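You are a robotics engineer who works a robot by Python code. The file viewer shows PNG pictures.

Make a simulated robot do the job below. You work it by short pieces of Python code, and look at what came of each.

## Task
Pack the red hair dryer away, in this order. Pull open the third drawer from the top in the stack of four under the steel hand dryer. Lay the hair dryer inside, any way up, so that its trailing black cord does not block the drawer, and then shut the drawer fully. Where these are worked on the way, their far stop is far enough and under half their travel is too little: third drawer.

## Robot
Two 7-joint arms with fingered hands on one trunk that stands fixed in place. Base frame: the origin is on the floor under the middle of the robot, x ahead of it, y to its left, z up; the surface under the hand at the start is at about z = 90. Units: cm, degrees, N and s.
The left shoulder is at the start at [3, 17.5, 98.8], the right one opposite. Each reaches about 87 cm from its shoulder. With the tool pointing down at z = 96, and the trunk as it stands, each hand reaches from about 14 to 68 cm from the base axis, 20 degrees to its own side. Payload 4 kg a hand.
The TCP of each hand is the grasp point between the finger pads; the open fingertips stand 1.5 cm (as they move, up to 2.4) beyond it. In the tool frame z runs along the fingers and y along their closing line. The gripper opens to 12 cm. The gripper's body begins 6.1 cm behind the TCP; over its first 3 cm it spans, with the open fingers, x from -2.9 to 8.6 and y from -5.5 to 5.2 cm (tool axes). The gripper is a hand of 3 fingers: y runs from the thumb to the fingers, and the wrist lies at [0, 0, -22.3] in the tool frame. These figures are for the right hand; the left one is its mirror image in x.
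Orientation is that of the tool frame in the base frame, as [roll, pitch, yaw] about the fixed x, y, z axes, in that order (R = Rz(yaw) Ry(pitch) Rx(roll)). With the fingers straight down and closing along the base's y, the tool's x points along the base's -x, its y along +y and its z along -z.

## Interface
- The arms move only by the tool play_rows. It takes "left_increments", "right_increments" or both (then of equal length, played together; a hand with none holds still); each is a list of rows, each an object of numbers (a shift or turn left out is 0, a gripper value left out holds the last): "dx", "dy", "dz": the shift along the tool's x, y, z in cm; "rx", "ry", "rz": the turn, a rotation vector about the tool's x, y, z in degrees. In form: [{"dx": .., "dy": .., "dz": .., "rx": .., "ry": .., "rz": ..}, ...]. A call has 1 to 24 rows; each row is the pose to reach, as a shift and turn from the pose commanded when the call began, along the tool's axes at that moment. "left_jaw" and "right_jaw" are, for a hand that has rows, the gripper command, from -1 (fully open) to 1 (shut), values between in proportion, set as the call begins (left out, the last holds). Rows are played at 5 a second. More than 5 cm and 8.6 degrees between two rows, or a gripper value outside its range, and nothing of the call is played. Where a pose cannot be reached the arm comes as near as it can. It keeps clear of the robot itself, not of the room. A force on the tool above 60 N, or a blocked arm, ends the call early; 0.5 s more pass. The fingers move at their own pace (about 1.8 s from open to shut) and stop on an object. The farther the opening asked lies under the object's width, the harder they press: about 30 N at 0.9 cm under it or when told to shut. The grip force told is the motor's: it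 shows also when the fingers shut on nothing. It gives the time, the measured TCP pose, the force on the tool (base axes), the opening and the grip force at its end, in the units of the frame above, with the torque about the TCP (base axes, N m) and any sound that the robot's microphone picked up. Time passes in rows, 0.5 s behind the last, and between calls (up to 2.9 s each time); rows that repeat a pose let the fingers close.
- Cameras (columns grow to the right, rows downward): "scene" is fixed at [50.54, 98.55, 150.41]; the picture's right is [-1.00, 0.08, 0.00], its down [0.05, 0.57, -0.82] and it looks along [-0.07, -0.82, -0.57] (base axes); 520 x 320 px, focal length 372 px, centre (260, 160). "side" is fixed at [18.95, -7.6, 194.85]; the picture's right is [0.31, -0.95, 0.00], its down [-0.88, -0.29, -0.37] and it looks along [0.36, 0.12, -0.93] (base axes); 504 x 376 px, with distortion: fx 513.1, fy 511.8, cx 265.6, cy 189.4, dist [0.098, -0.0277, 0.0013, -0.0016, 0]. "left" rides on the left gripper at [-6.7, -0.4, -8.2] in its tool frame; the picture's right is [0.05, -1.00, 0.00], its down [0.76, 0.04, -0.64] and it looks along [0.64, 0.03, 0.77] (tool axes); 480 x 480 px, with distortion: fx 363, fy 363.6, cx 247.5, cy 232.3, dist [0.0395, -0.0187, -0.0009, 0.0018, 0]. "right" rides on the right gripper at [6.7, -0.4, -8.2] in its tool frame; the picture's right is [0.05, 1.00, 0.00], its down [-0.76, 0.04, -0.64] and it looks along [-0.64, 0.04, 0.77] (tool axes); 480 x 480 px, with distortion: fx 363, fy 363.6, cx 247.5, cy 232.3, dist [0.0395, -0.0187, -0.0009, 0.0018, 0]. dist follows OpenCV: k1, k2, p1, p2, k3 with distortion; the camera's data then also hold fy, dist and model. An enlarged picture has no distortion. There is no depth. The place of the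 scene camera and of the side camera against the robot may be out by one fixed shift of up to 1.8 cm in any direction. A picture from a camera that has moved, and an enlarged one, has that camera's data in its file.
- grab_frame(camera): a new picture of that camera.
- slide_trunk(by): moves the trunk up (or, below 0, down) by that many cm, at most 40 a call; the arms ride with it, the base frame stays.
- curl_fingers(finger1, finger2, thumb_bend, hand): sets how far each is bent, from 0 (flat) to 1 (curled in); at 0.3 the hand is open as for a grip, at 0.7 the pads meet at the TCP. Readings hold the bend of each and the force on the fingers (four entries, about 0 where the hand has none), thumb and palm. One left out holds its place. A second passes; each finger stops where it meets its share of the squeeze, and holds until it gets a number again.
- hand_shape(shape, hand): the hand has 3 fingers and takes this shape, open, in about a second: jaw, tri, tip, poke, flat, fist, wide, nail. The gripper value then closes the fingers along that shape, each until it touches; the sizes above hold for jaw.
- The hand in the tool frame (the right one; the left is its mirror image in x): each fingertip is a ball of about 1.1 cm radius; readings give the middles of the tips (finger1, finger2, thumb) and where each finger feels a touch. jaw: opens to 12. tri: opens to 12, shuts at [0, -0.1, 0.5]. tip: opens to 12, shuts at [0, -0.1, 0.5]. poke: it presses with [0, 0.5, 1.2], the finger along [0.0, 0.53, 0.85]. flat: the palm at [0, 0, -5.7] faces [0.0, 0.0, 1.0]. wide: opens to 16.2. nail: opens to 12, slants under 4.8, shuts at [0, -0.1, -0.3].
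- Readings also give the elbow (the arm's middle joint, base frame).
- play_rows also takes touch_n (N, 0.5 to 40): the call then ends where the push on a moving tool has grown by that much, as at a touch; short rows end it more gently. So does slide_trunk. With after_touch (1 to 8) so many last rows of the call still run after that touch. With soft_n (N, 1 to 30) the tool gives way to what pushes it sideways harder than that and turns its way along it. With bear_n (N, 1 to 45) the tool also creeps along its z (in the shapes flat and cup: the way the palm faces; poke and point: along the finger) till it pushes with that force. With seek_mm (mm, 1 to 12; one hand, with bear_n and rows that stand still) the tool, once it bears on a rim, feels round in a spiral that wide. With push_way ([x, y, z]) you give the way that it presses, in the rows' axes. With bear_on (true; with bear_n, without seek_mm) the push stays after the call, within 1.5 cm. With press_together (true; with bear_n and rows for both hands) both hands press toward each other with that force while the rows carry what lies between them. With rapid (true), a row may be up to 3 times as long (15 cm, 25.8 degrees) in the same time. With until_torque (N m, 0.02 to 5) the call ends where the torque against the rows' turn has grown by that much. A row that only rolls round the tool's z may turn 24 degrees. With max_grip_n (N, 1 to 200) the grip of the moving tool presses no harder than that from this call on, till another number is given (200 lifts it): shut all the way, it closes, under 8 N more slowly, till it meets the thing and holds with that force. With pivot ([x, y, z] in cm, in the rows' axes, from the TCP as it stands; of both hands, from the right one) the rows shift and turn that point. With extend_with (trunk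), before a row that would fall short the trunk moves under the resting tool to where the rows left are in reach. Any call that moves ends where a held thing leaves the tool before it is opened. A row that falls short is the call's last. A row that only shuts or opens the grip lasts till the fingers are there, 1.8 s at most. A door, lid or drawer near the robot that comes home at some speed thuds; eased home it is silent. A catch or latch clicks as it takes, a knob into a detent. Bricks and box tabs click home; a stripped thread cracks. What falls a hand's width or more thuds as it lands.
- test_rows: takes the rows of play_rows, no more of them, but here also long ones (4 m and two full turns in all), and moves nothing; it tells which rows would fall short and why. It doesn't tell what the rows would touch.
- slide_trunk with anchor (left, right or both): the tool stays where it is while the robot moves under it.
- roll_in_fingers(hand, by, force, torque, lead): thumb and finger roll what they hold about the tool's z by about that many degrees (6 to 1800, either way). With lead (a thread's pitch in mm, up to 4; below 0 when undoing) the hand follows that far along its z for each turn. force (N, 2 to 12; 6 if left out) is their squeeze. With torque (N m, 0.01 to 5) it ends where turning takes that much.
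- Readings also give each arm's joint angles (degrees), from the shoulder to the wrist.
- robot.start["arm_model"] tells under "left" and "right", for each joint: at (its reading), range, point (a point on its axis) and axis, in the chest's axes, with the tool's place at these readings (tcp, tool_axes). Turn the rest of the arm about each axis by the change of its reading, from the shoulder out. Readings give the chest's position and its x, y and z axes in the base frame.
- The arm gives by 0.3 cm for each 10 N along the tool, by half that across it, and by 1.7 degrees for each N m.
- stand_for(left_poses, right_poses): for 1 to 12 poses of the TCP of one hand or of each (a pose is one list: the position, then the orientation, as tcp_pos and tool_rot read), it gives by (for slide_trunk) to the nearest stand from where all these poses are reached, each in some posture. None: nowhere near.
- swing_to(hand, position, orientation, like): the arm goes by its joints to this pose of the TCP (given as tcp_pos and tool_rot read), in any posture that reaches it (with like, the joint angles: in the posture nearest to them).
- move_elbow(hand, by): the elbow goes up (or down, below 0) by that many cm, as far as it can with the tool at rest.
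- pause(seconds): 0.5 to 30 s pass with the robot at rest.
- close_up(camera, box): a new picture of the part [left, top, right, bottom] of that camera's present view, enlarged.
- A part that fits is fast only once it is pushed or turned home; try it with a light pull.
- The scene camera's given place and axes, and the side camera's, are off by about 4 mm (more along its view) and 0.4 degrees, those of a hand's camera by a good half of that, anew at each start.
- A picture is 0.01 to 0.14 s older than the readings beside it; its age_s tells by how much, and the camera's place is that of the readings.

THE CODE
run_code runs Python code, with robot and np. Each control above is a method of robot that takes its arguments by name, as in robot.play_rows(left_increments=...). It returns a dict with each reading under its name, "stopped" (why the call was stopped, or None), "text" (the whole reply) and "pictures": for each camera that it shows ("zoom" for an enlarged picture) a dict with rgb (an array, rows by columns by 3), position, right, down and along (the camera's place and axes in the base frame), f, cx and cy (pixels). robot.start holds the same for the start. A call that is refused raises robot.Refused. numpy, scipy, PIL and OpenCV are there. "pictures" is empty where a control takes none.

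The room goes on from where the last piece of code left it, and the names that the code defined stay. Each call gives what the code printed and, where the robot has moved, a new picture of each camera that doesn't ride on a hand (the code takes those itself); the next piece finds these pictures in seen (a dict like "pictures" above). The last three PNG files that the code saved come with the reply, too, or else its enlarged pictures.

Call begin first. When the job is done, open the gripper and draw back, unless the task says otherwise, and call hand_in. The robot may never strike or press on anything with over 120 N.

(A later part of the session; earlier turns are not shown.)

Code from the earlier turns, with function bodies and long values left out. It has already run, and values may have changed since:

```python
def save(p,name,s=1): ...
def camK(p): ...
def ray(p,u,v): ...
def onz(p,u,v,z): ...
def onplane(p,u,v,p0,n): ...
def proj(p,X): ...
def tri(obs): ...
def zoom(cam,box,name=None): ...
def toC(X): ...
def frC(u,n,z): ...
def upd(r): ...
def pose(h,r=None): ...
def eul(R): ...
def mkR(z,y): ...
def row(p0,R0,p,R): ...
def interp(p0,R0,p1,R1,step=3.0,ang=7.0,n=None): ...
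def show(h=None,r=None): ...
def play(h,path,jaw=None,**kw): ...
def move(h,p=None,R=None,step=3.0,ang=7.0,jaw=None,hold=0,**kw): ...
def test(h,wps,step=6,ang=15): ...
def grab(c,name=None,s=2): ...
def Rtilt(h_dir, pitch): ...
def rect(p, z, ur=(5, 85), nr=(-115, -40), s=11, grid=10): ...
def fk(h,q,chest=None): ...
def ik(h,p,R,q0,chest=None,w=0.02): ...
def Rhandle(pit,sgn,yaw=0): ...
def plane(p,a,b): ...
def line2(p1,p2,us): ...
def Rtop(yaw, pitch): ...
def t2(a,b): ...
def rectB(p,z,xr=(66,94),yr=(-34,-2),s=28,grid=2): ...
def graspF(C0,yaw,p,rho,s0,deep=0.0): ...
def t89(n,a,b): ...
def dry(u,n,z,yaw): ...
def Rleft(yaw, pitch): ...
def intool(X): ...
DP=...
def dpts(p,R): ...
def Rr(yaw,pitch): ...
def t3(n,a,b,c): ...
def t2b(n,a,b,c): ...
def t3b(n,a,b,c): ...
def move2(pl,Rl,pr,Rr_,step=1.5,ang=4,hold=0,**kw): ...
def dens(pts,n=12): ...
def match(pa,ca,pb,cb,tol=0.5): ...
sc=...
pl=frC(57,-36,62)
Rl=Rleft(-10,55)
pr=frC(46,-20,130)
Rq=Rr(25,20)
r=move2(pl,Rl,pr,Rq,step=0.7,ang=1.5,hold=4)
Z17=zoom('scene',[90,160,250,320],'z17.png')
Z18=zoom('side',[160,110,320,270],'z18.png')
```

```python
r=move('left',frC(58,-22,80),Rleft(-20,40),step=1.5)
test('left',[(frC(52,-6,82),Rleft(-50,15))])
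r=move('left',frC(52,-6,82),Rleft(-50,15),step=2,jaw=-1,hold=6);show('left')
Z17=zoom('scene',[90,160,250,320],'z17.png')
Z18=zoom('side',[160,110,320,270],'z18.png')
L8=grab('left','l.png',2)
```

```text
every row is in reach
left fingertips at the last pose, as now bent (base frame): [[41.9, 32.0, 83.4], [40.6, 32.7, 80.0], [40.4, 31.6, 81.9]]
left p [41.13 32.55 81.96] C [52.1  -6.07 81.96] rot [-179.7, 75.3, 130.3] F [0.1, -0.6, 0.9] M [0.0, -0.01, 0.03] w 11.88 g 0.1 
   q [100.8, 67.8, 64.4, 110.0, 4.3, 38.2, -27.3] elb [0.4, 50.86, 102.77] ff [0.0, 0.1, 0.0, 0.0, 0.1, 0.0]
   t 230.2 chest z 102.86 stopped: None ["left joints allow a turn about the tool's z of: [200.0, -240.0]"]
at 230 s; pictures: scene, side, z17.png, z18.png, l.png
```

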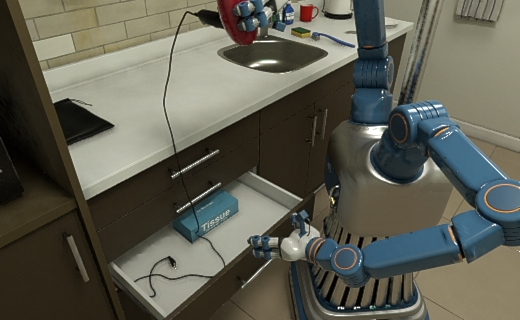

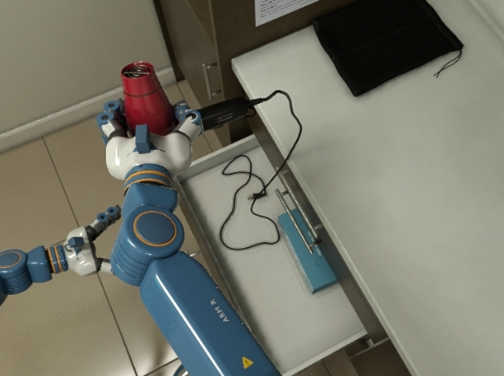

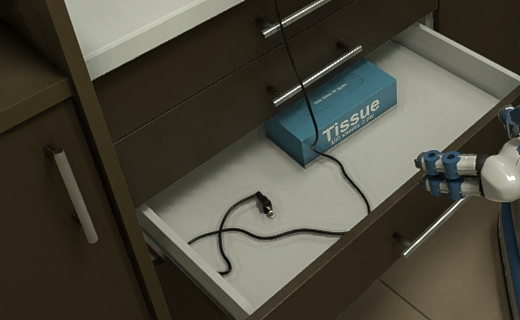

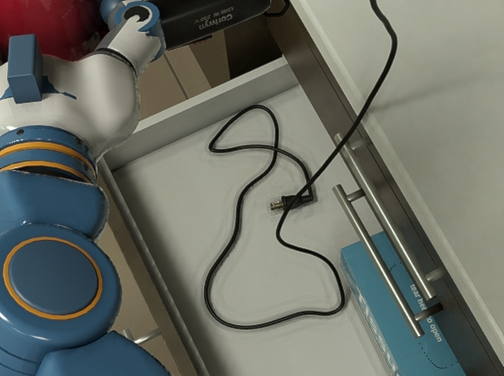

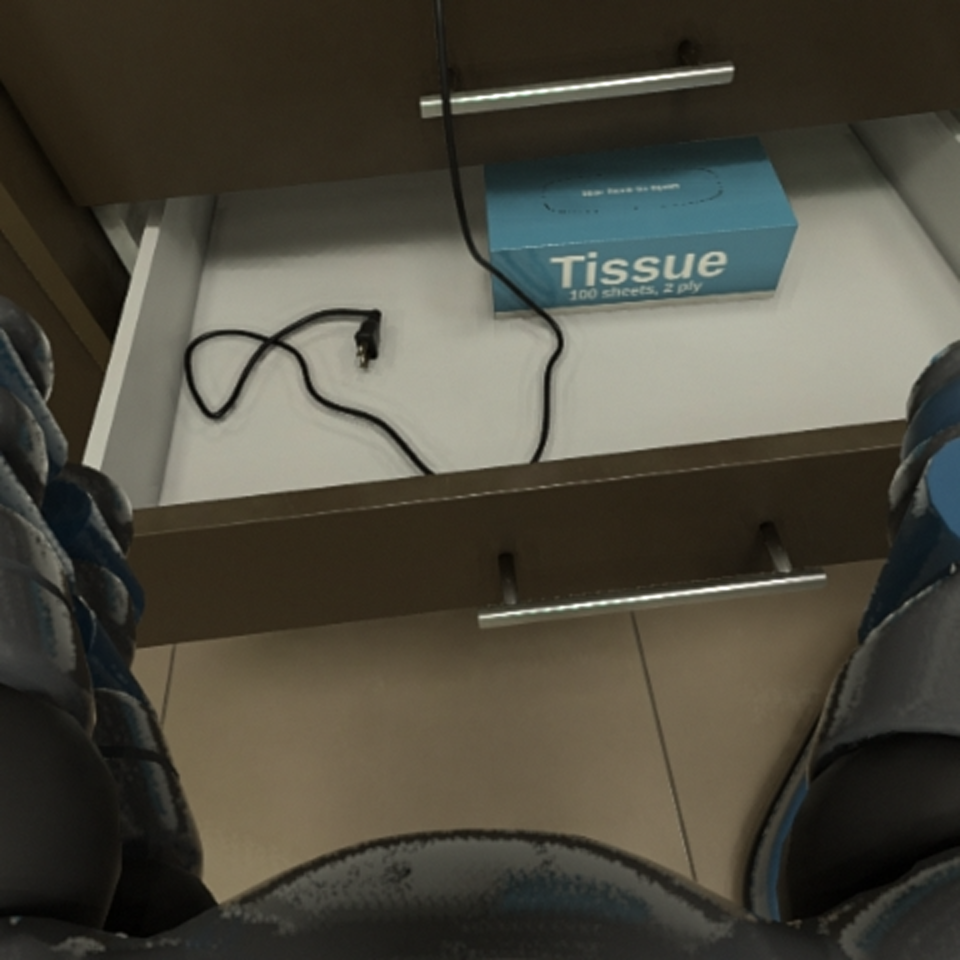

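```python
def byE(u,n,z,yaw,pitch):
    R=Rr(yaw,pitch);return frC(u,n,z)-R@DP['E'],R
w1=byE(55,-37,113,25,45);w2=byE(55,-32,101,20,55)
for w in (w1,w2): print(toC(w[0]),dpts(*w))
test('right',[w1,w2])
r=move('left',frC(50,0,76),Rleft(-50,5),step=2)
r=move('right',*w1,step=1.0,ang=2,hold=3);show('right')
L8=grab('left','l.png',2)
```

```text
[ 60.41 -22.68 117.23] {'C': array([ 59.07, -22.19, 116.26]), 'nozzle': array([ 65.73, -24.62, 122.43]), 'rear': array([ 55.1 , -20.74, 112.59]), 'E': array([ 55., -37., 113.]), 'hend': array([ 55.49, -34.55, 113.43])}
[ 62.3  -18.51 105.14] {'C': array([ 60.87, -17.85, 104.43]), 'nozzle': array([ 68.18, -21.25, 109.27]), 'rear': array([ 56.52, -15.82, 101.54]), 'E': array([ 55., -32., 101.]), 'hend': array([ 55.77, -29.64, 101.49])}
every row is in reach
right fingertips at the last pose, as now bent (base frame): [[54.7, 34.5, 103.9], [57.2, 35.1, 105.6], [58.7, 27.2, 104.9]]
right p [ 58.59  26.55 117.17] C [ 60.2  -22.66 117.17] rot [-179.9, 45.1, -154.9] F [0.3, 0.1, -3.6] M [0.12, 0.03, 0.01] w 5.9 g 28.4 
   q [-44.3, 59.6, 11.8, 34.5, -42.9, 61.3, -62.0] elb [24.13, -1.7, 123.24] ff [14.3, 14.8, 0.0, 0.1, 29.6, 0.0]
   t 236.1 chest z 102.86 stopped: None ["right joints allow a turn about the tool's z of: [250.0, -110.0]"]
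at 236 s; pictures: scene, side, l.png
```

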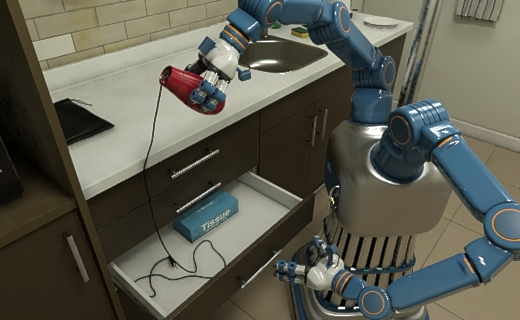

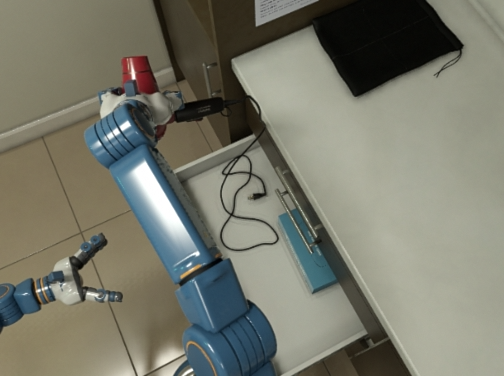

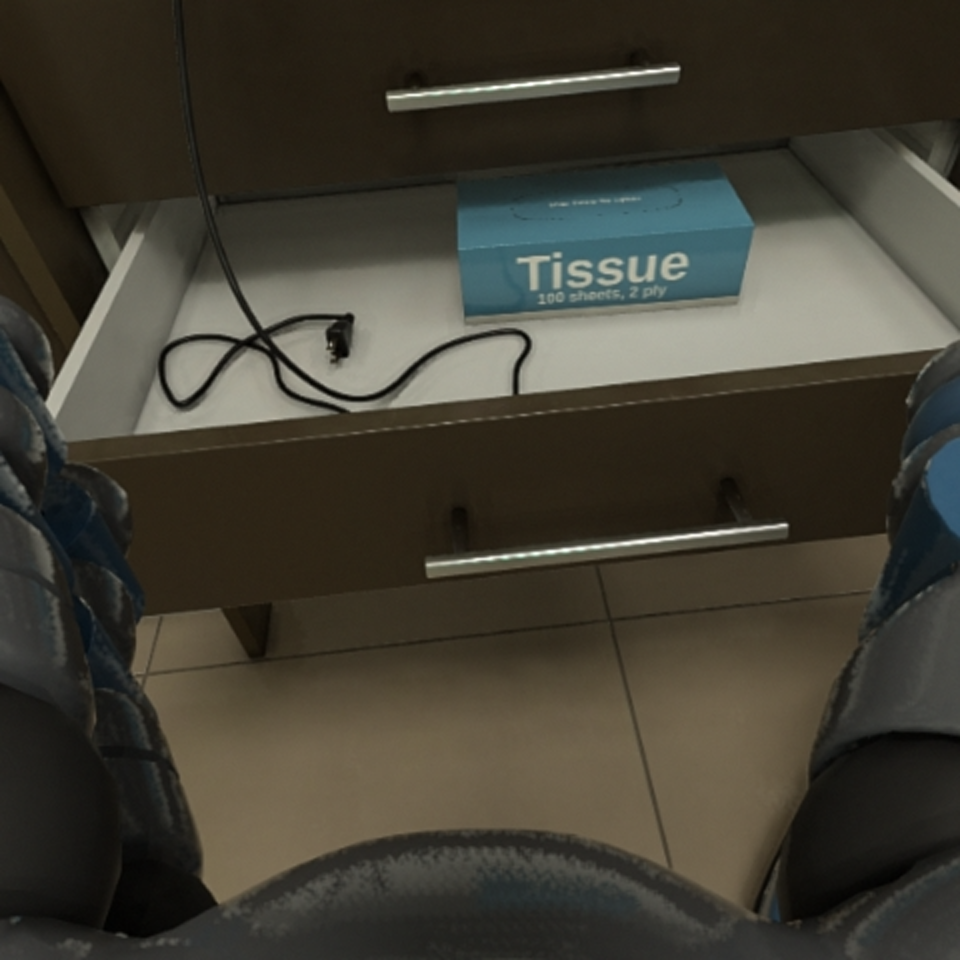

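```python
w2=byE(51,-37,99,12,60)
print(toC(w2[0]),dpts(*w2))
test('right',[w2])
r=move('right',*w2,step=0.8,ang=2,hold=3);show('right')
L8=grab('left','l.png',2)
Z17=zoom('scene',[90,160,250,320],'z17.png')
```

```text
[ 60.4  -24.85 103.04] {'C': array([ 59.04, -23.97, 102.47]), 'nozzle': array([ 66.12, -28.57, 106.59]), 'rear': array([ 54.82, -21.22, 100.02]), 'E': array([ 51., -37.,  99.]), 'hend': array([ 52.13, -34.79,  99.52])}
every row is in reach
right fingertips at the last pose, as now bent (base frame): [[58.5, 29.2, 102.0], [61.2, 29.4, 103.5], [61.4, 21.3, 102.8]]
right p [ 60.56  25.24 102.98] C [ 60.67 -24.98 102.98] rot [-180.0, 30.2, -167.9] F [0.0, 0.0, -3.9] M [0.07, -0.06, -0.01] w 5.9 g 28.1 
   q [-42.5, 79.2, 11.0, 15.0, -41.3, 74.7, -56.8] elb [27.08, 3.01, 113.62] ff [13.8, 14.9, 0.0, 0.0, 29.2, 0.1]
   t 240.7 chest z 103.1 stopped: None ["right joints allow a turn about the tool's z of: [0.0, 0.0]"]
at 241 s; pictures: scene, side, l.png, z17.png
```

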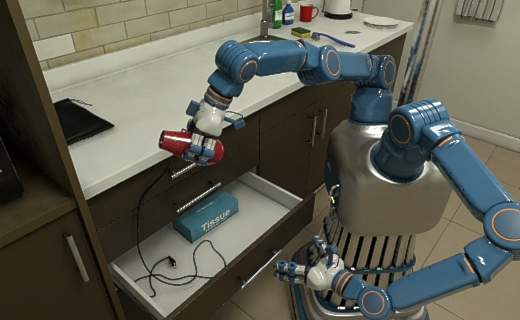

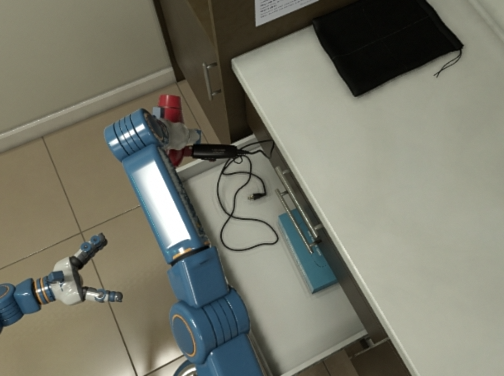

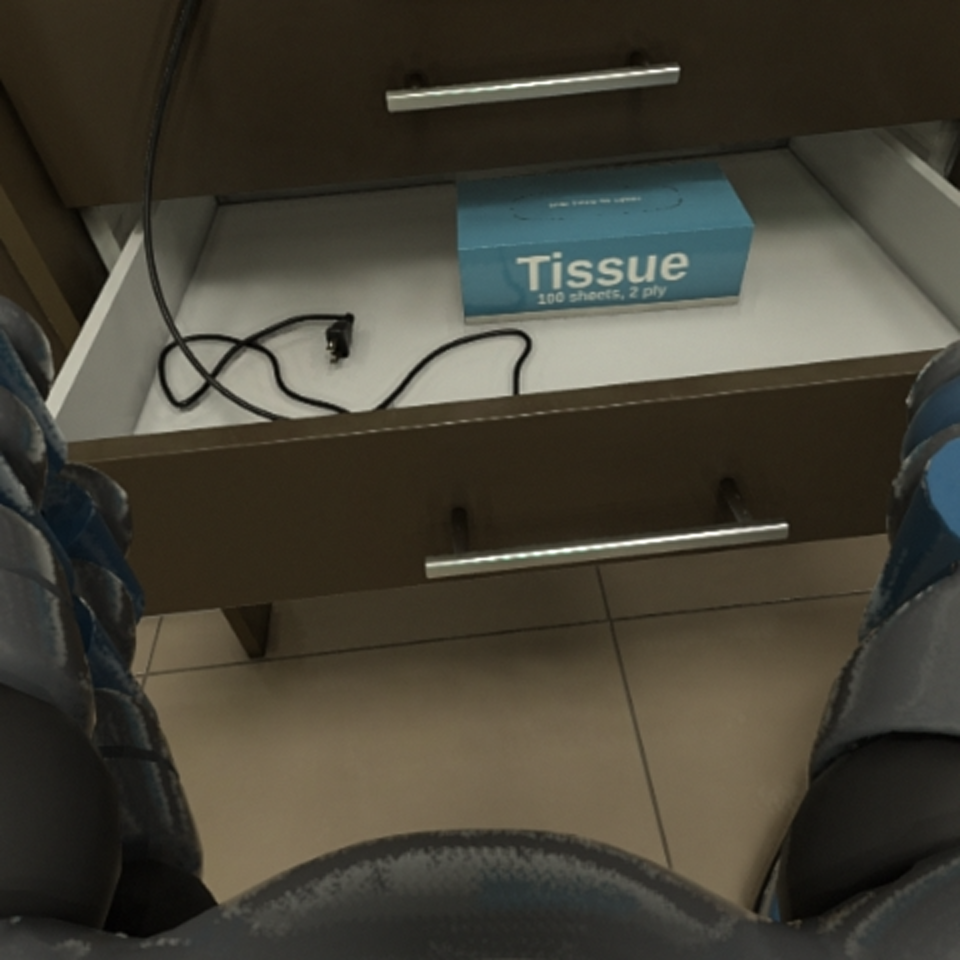

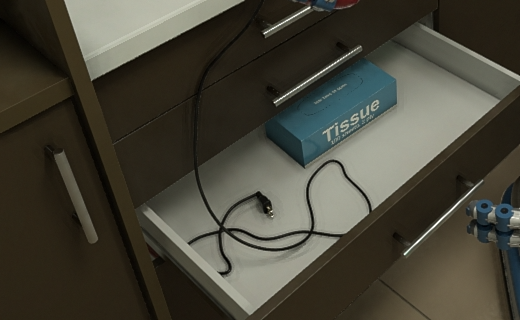

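```python
w3=byE(37,-34,86,-12,74)
w4=dry(43,-33.5,73,-35)
for w in (w3,w4): print(toC(w[0]),dpts(*w))
test('right',[w3,w4])
r=move('right',*w3,step=0.8,ang=2,hold=3);show('right')
L8=grab('left','l.png',2)
Z17=zoom('scene',[90,140,270,320],'z17.png')
```

```text
[ 51.04 -27.52  89.61] {'C': array([ 50.11, -26.08,  89.45]), 'nozzle': array([ 55.12, -33.79,  91.41]), 'rear': array([ 47.12, -21.48,  88.29]), 'E': array([ 37., -34.,  86.]), 'hend': array([ 39.  , -32.56,  86.56])}
[ 43.28 -35.19  72.8 ] {'C': array([ 43. , -33.5,  73. ]), 'nozzle': array([ 44.63, -42.76,  73.  ]), 'rear': array([ 42.03, -27.99,  73.  ]), 'E': array([ 27.53, -35.01,  70.8 ]), 'hend': array([ 29.99, -34.58,  71.2 ])}
every row is in reach
right fingertips at the last pose, as now bent (base frame): [[56.4, 10.0, 72.1], [58.8, 8.0, 72.3], [52.9, 2.4, 72.9]]
right p [55.28 16.67 89.76] C [ 50.88 -27.3   89.76] rot [-179.9, 15.8, 167.7] F [-0.1, -0.2, -4.1] M [0.06, -0.09, 0.0] w 5.9 g 27.7 
   q [-36.5, 65.4, 3.1, 60.5, -35.6, 61.2, -23.2] elb [28.24, -3.04, 119.72] ff [13.9, 14.8, 0.1, 0.0, 29.1, 0.0]
   t 245.8 chest z 102.97 stopped: None ["right joints allow a turn about the tool's z of: [230.0, -160.0]"]
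at 246 s; pictures: scene, side, l.png, z17.png
```

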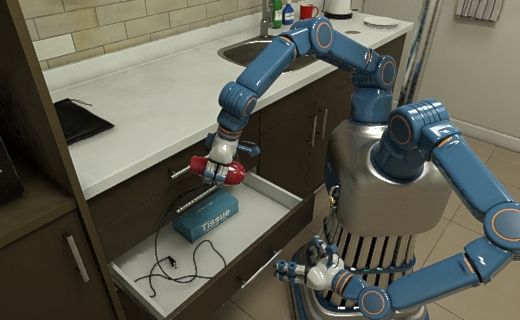

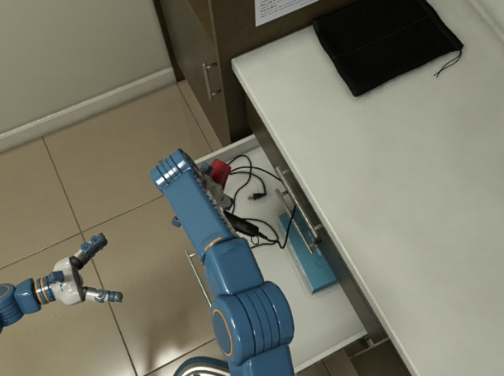

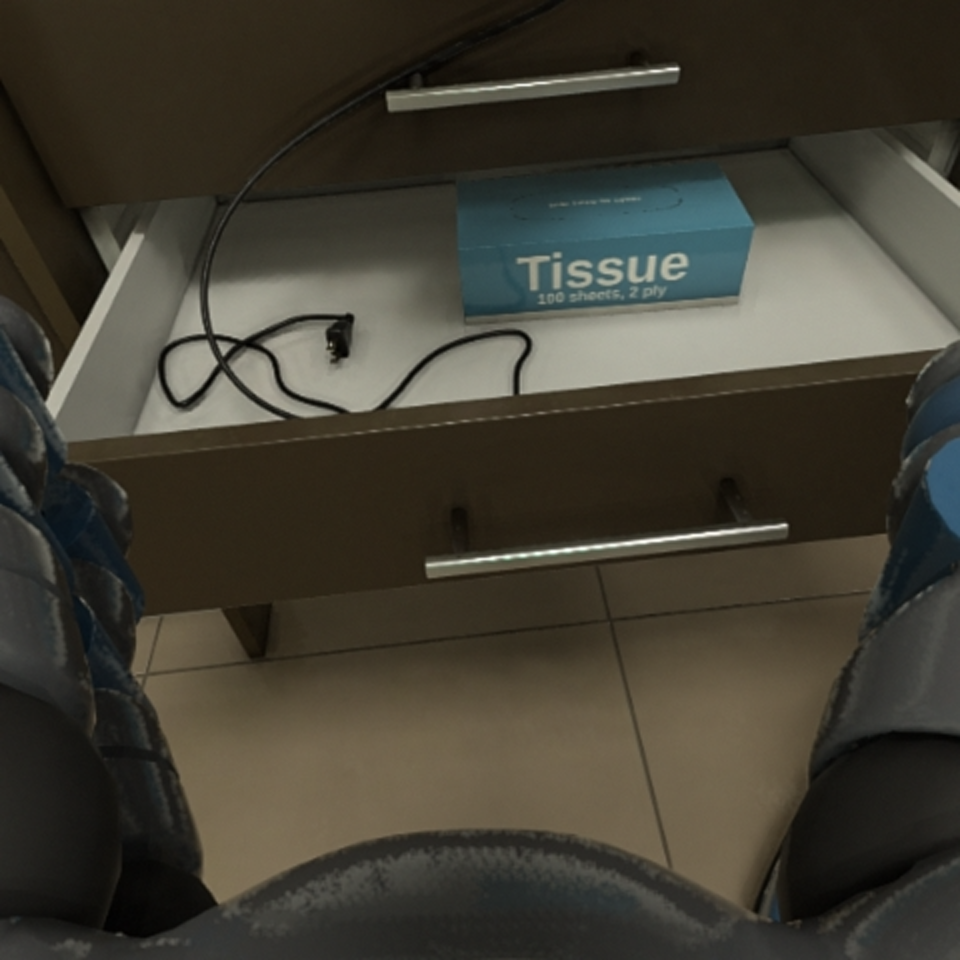

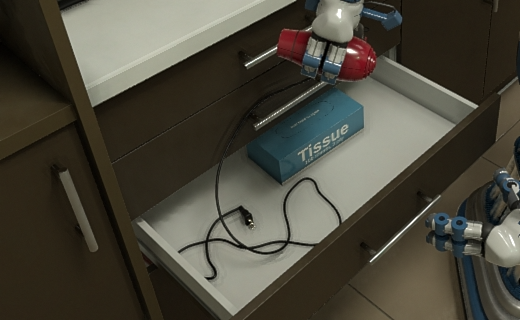

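```python
w3=dry(39,-19,89,-35);print(dpts(*w3))
test('right',[w3])
r=move('left',frC(52,4,76),Rleft(-50,5),step=2)
r=move('right',*w3,step=0.8,ang=2,hold=3);show('right')
L8=grab('left','l.png',2)
Z17=zoom('scene',[90,140,270,320],'z17.png')
Z18=zoom('side',[170,140,350,320],'z18.png')
```

```text
{'C': array([ 39., -19.,  89.]), 'nozzle': array([ 40.63, -28.26,  89.  ]), 'rear': array([ 38.03, -13.49,  89.  ]), 'E': array([ 23.53, -20.51,  86.8 ]), 'hend': array([ 25.99, -20.08,  87.2 ])}
every row is in reach
right fingertips at the last pose, as now bent (base frame): [[43.7, 17.4, 88.0], [46.0, 15.5, 88.2], [40.2, 9.8, 88.7]]
right p [42.6  13.15 88.71] C [ 39.42 -20.82  88.71] rot [-176.3, 4.1, 145.2] F [1.0, -0.4, -2.9] M [0.05, -0.11, 0.02] w 5.9 g 28.8 
   q [-39.4, 53.0, 1.8, 86.6, -25.1, 59.4, 1.8] elb [25.2, -6.14, 125.34] ff [13.5, 15.1, 0.0, 0.1, 28.7, 0.0]
   t 250.9 chest z 102.97 stopped: None ["right joints allow a turn about the tool's z of: [230.0, -200.0]"]
at 251 s; pictures: scene, side, l.png, z17.png, z18.png
```

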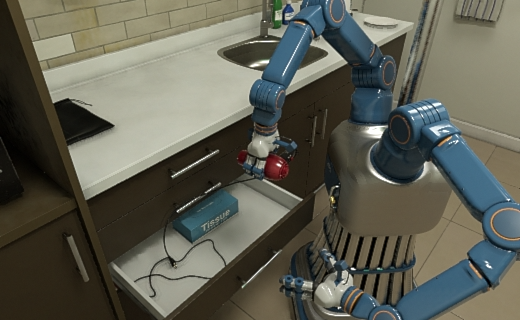

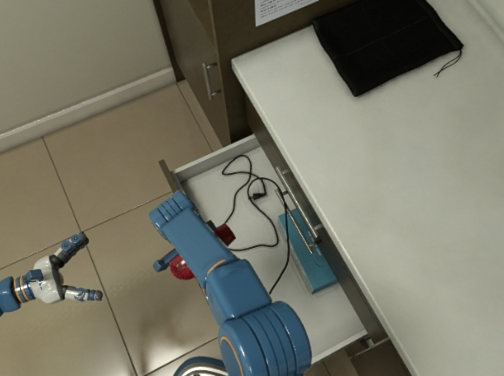

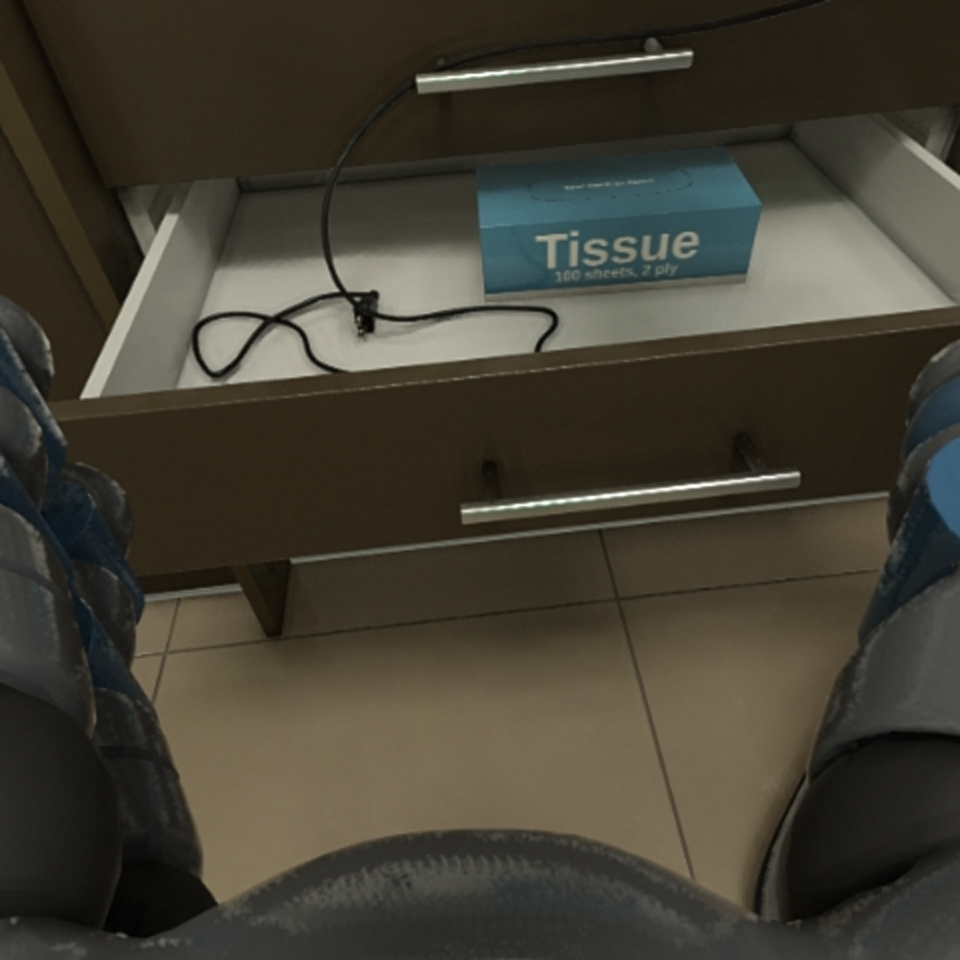

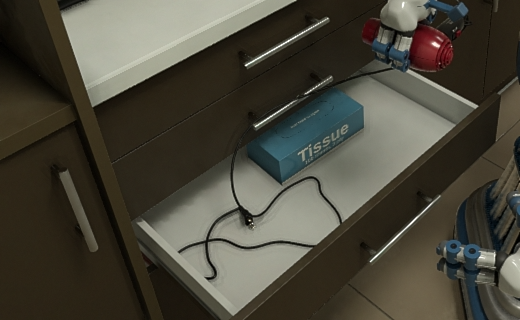

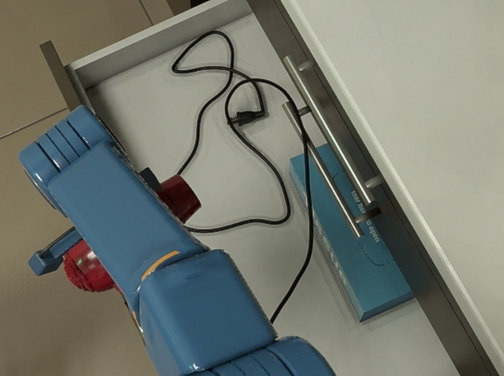

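```python
w5=byE(42,-27,102,-5,65);w6=byE(54,-24,106,18,45)
for w in (w5,w6): print(toC(w[0]),dpts(*w))
test('right',[w5,w6])
r=move('left',frC(54,8,73),Rleft(-50,-3),step=2)
r=move('right',*w5,step=0.9,ang=2)
r=move('right',*w6,step=0.9,ang=2,hold=3);show('right')
L8=grab('left','l.png',2)
Z17=zoom('scene',[90,140,270,320],'z17.png')
```

```text
[ 54.77 -18.4  105.92] {'C': array([ 53.69, -17.12, 105.49]), 'nozzle': array([ 59.33, -23.84, 108.86]), 'rear': array([ 50.33, -13.11, 103.48]), 'E': array([ 42., -27., 102.]), 'hend': array([ 43.76, -25.26, 102.54])}
[ 61.11 -10.44 110.23] {'C': array([ 59.84,  -9.8 , 109.26]), 'nozzle': array([ 66.16, -13.02, 115.43]), 'rear': array([ 56.08,  -7.88, 105.59]), 'E': array([ 54., -24., 106.]), 'hend': array([ 54.78, -21.63, 106.43])}
every row is in reach
right fingertips at the last pose, as now bent (base frame): [[48.5, 39.6, 108.8], [50.6, 40.1, 110.9], [52.0, 32.1, 110.0]]
right p [ 50.51  35.83 110.15] C [ 61.05 -10.38 110.15] rot [-179.5, 45.0, -161.4] F [0.5, 0.3, -3.6] M [0.1, 0.03, 0.02] w 5.85 g 27.5 
   q [-57.8, 66.6, 2.8, 39.4, -46.5, 60.1, -38.6] elb [19.8, 4.38, 121.74] ff [14.3, 13.1, 0.0, 0.0, 28.0, 0.0]
   t 261.8 chest z 102.97 stopped: None ["right joints allow a turn about the tool's z of: [220.0, -130.0]"]
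at 262 s; pictures: scene, side, l.png, z17.png
```

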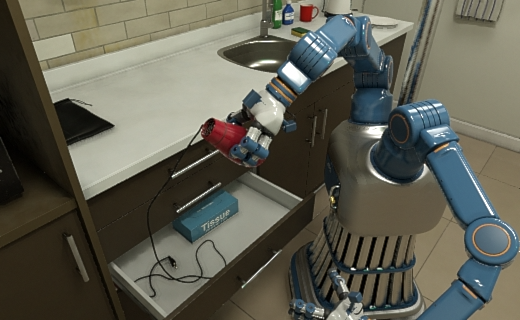

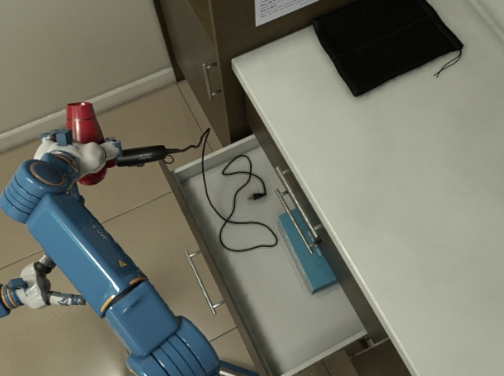

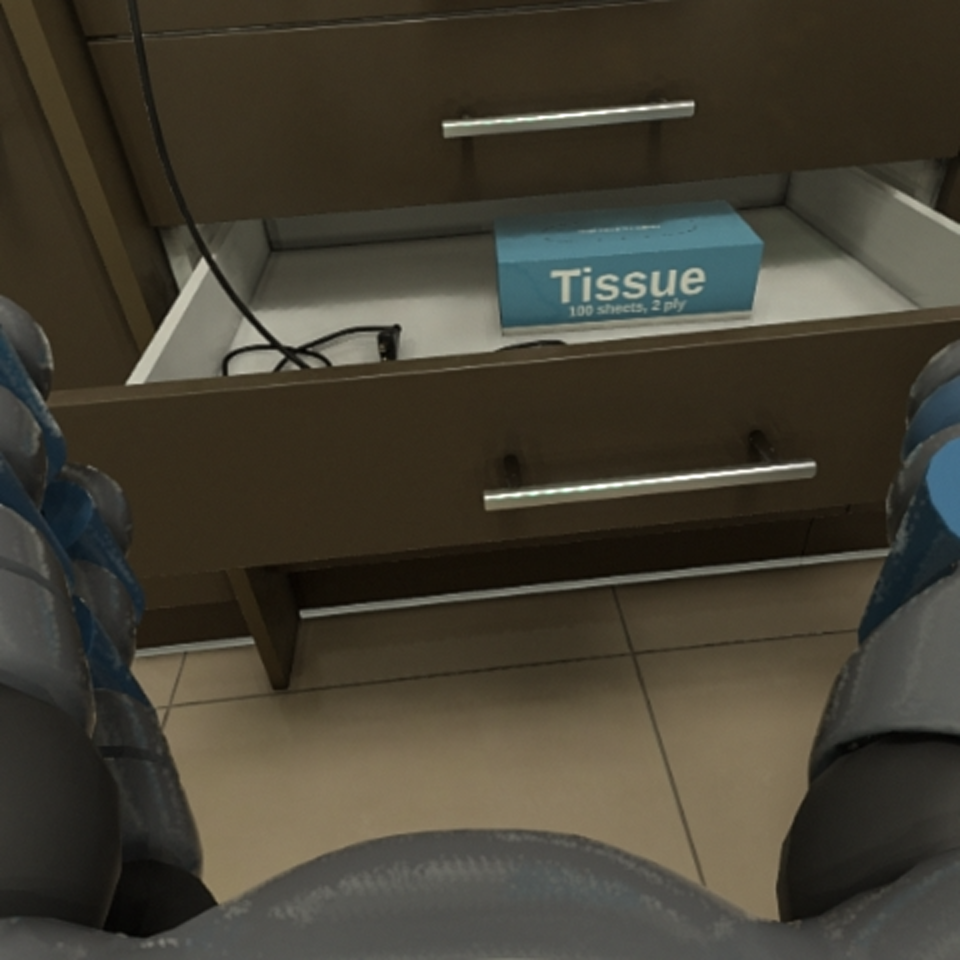

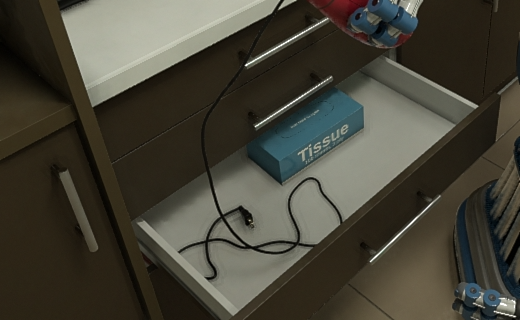

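```python
w7=byE(40,-15,102,-12,70);w8=dry(41,-14,95,-35)
for w in (w7,w8): print(toC(w[0]),dpts(*w))
test('right',[w7,w8,dry(41,-14,66,-35)])
r=move('right',*w7,step=0.9,ang=2)
r=move('right',*w8,step=0.9,ang=2,hold=3);show('right')
L8=grab('left','l.png',2)
Z17=zoom('scene',[90,140,270,320],'z17.png')
Z18=zoom('side',[170,140,350,320],'z18.png')
```

```text
[ 53.9   -8.3  105.76] {'C': array([ 52.98,  -6.87, 105.48]), 'nozzle': array([ 57.9 , -14.45, 108.07]), 'rear': array([ 50.04,  -2.36, 103.94]), 'E': array([ 40., -15., 102.]), 'hend': array([ 41.98, -13.52, 102.55])}
[ 41.28 -15.69  94.8 ] {'C': array([ 41., -14.,  95.]), 'nozzle': array([ 42.63, -23.26,  95.  ]), 'rear': array([40.03, -8.49, 95.  ]), 'E': array([ 25.53, -15.51,  92.8 ]), 'hend': array([ 27.99, -15.08,  93.2 ])}
right hand would fall short: row 1 (row 1: the arm is stretched; short by 3.2 cm and 16.0 degrees; another posture of the arm reaches the last pose; with extend_with the robot looks for a place from which the rows are in reach)
right fingertips at the last pose, as now bent (base frame): [[41.5, 22.4, 65.0], [43.9, 20.4, 65.3], [38.0, 14.8, 65.8]]
right p [40.2  18.17 94.91] C [ 41.27 -15.58  94.91] rot [-176.0, 4.2, 145.1] F [-0.5, -0.2, -4.2] M [0.08, -0.07, -0.03] w 5.87 g 27.7 
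   q [-43.6, 53.2, 6.9, 76.8, -24.4, 71.5, 5.6] elb [23.58, -4.48, 125.96] ff [14.2, 12.9, 0.0, 0.0, 27.4, 0.0]
   t 274.2 chest z 102.88 stopped: None ["right joints allow a turn about the tool's z of: [220.0, -200.0]"]
at 274 s; pictures: scene, side, l.png, z17.png, z18.png
```

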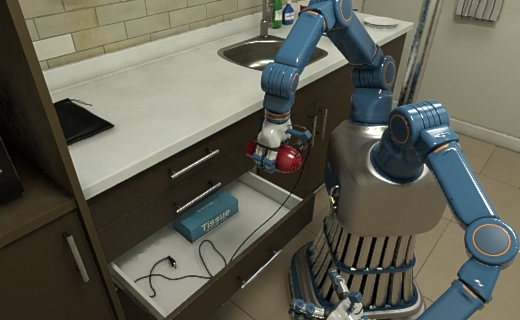

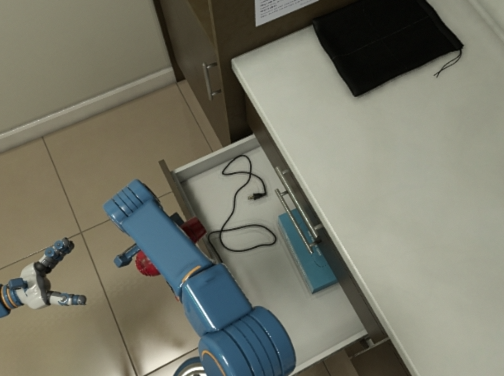

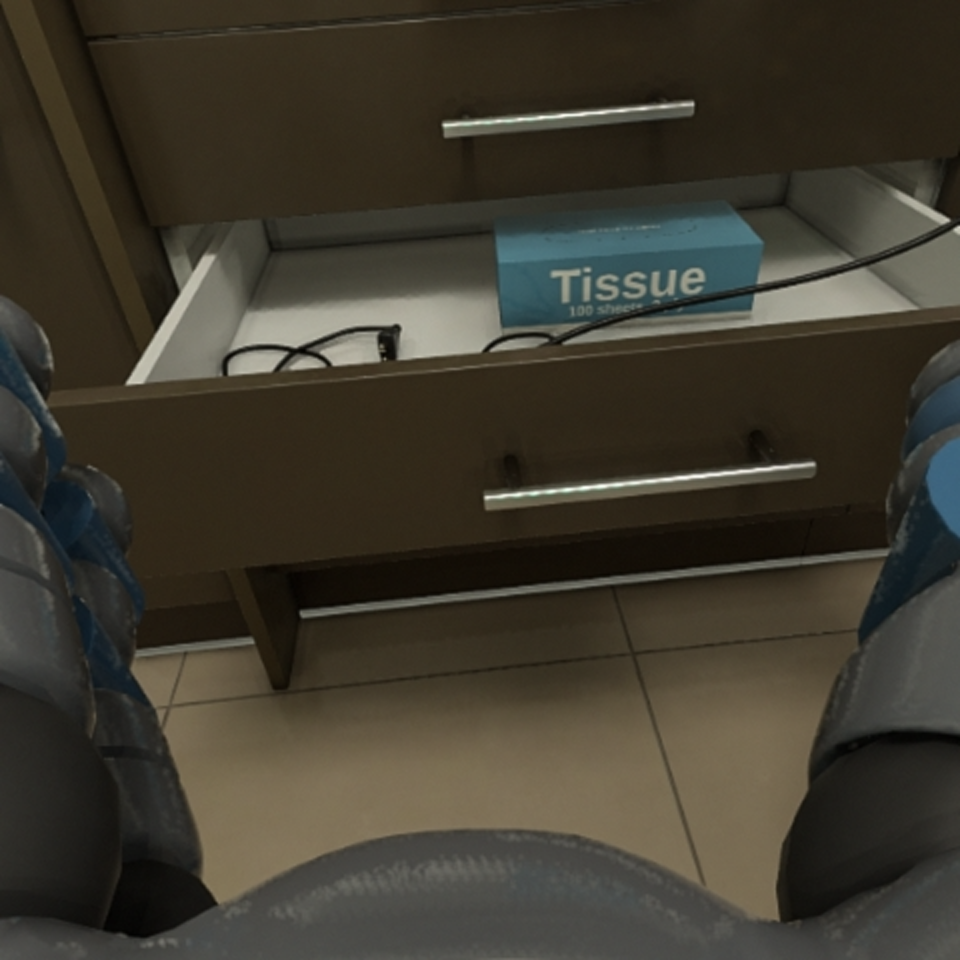

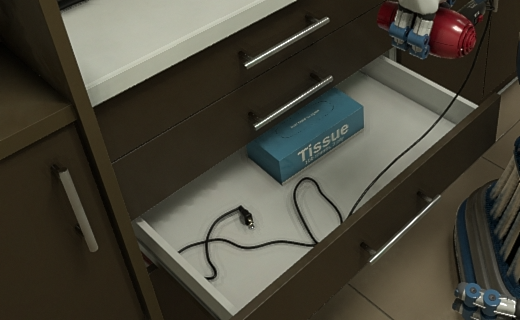

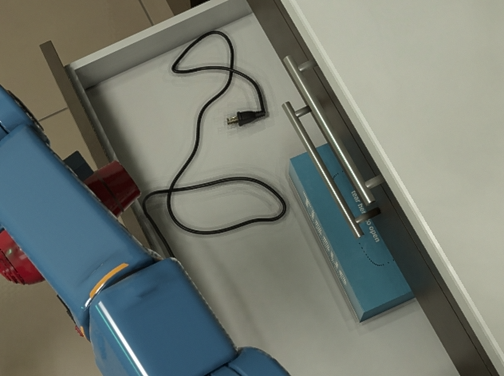

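```python
w9=dry(42,-30,90,-35)
r=move('right',*w9,step=0.9,ang=2,hold=1)
r=move('left',frC(54,4,88),Rleft(-55,15),step=2)
r=upd(robot.slide_trunk(by=-8));r=upd(robot.pause(seconds=0.6));show()
test('right',[dry(43,-33,70,-35),dry(43,-34,60,-35),dry(43,-34,50,-35)])
L8=grab('left','l.png',2)
Z17=zoom('scene',[150,130,330,300],'z17.png')
```

```text
left p [35.3  41.11 80.4 ] C [54.03  4.11 80.4 ] rot [179.8, 75.3, 124.8] F [0.2, 0.6, 0.2] M [-0.04, 0.03, -0.02] w 11.88 g 0.2 
   q [108.5, 58.9, 68.9, 99.9, 6.1, 62.3, -25.1] elb [-3.17, 50.02, 100.36] ff [0.0, 0.1, 0.0, 0.0, 0.1, 0.1]
right p [52.54  7.37 82.1 ] C [ 42.36 -31.94  82.1 ] rot [-175.9, 4.1, 145.2] F [-0.1, -0.6, -3.3] M [0.04, -0.11, 0.01] w 5.87 g 27.9 
   q [-27.7, 57.6, 4.6, 69.2, -28.6, 68.9, -10.5] elb [29.51, -9.48, 113.81] ff [13.8, 13.8, 0.0, 0.0, 27.6, 0.0]
   t 283.2 chest z 95.03 stopped: None []
every row is in reach
right fingertips at the last pose, as now bent (base frame): [[57.0, 9.6, 49.0], [59.4, 7.7, 49.2], [53.6, 2.0, 49.8]]
at 283 s; pictures: scene, side, l.png, z17.png
```

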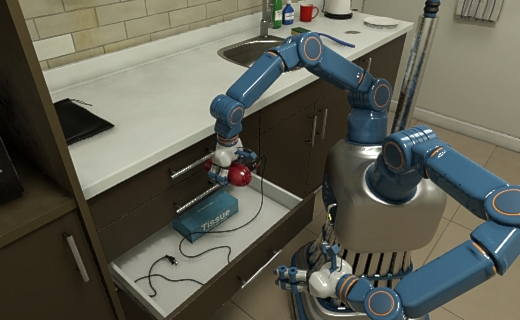

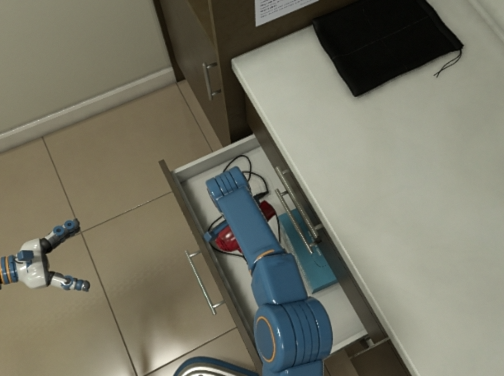

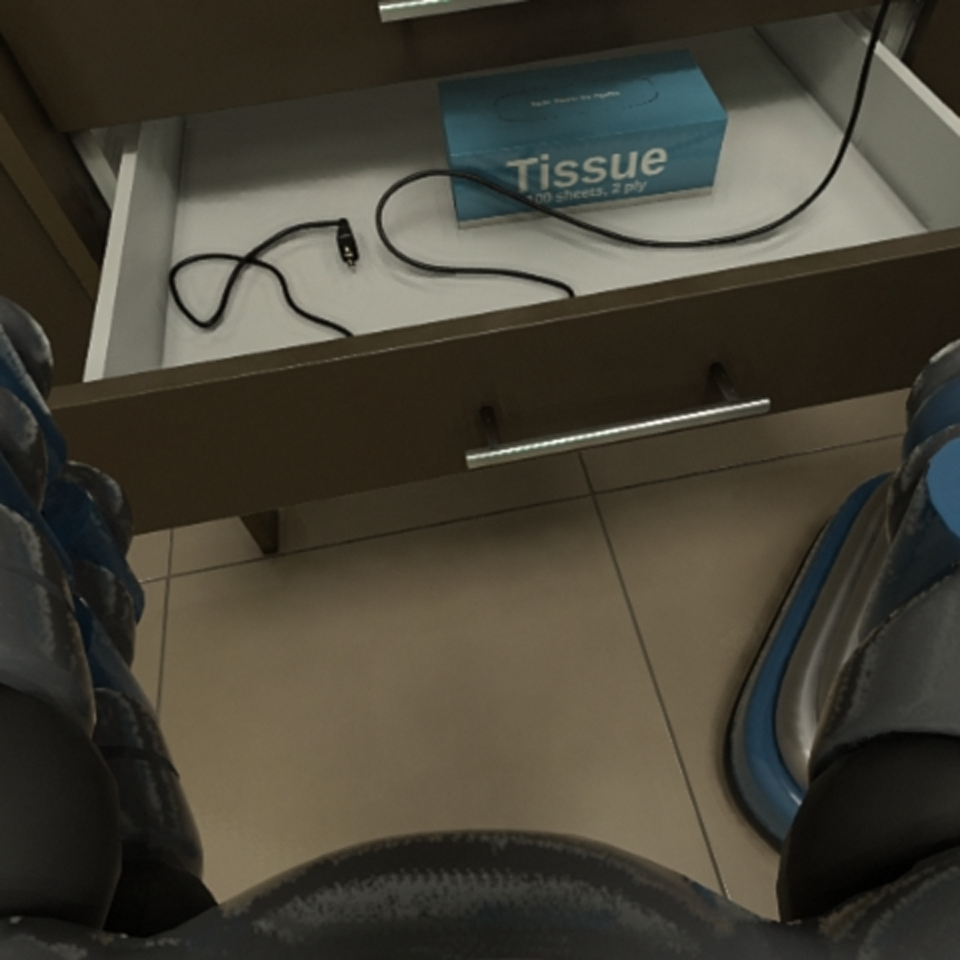

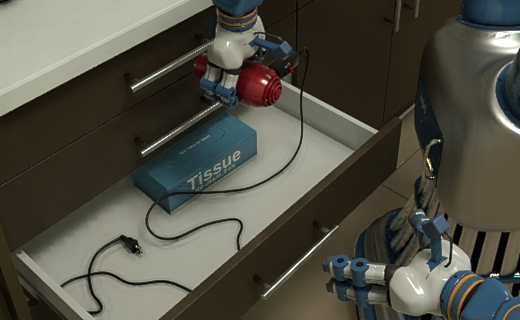

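```python
r=move('left',frC(50,0,84),Rleft(-55,10),step=2)
r=move('right',*dry(42.5,-32.5,65,-35),step=0.8,touch_n=5,hold=2);show('right')
L8=grab('left','l.png',2)
Z17=zoom('scene',[150,140,330,300],'z17.png')
```

```text
right p [54.38  6.17 64.66] C [ 42.82 -34.09  64.66] rot [-175.9, 4.3, 145.1] F [0.0, -0.3, -3.0] M [-0.02, -0.09, 0.04] w 5.87 g 27.9 
   q [-22.4, 75.4, 0.9, 65.4, -31.9, 53.3, -10.1] elb [33.63, -7.27, 104.28] ff [14.1, 13.3, 0.0, 0.0, 27.3, 0.0]
   t 292.1 chest z 95.03 stopped: None ["right joints allow a turn about the tool's z of: [220.0, -170.0]"]
at 292 s; pictures: scene, side, l.png, z17.png
```

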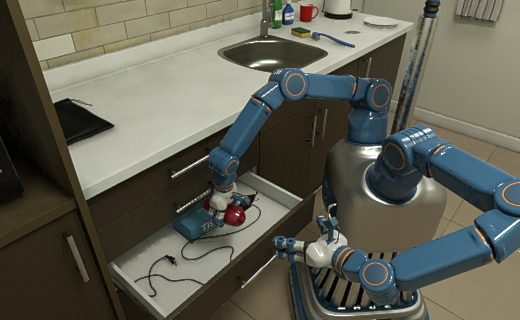

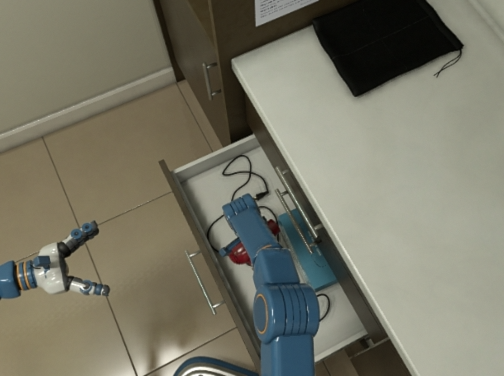

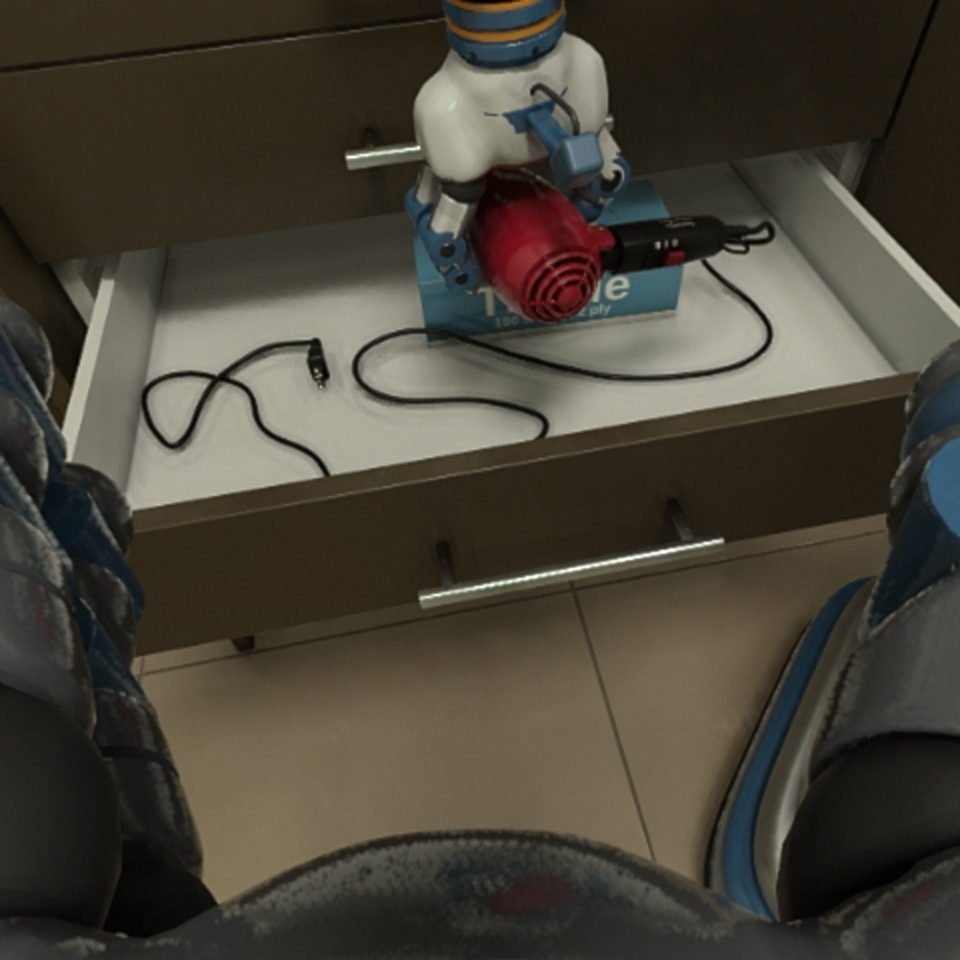

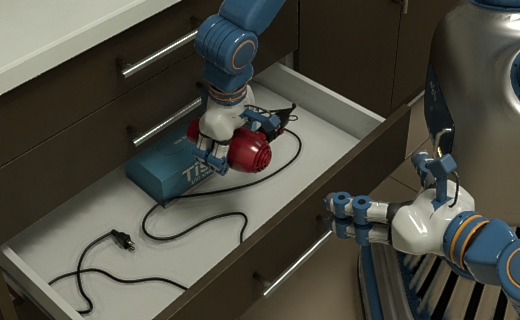

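```python
r=move('right',*dry(42.5,-33.7,59,-35),step=0.6,touch_n=4,hold=1);show('right')
if not r['stopped']:
    r=move('right',*dry(42.5,-33.7,53.5,-35),step=0.4,touch_n=3,hold=2);show('right')
L8=grab('left','l.png',2)
Z17=zoom('scene',[150,160,310,300],'z17.png')
R12=grab('right','r.png',1)
```

```text
right p [55.2   5.26 58.95] C [ 42.75 -35.31  58.95] rot [-175.9, 3.6, 145.6] F [0.1, 0.4, -3.2] M [0.0, -0.07, 0.0] w 5.87 g 27.8 
   q [-19.6, 83.2, 0.3, 59.0, -32.3, 51.0, -12.3] elb [34.46, -7.17, 99.4] ff [13.8, 13.4, 0.1, 0.1, 27.0, 0.1]
   t 295.2 chest z 95.03 stopped: None ["right joints allow a turn about the tool's z of: [220.0, -170.0]"]
right p [55.6   5.19 53.35] C [ 42.99 -35.65  53.35] rot [-176.2, 4.1, 145.5] F [-0.5, 0.1, -2.9] M [0.01, -0.08, -0.02] w 5.87 g 28.1 
   q [-18.0, 91.8, -0.5, 51.1, -32.8, 49.2, -13.3] elb [34.55, -6.18, 94.18] ff [13.8, 13.4, 0.1, 0.0, 27.0, 0.1]
   t 298.8 chest z 95.03 stopped: None ["right joints allow a turn about the tool's z of: [210.0, -170.0]"]
at 299 s; pictures: scene, side, l.png, z17.png, r.png
```

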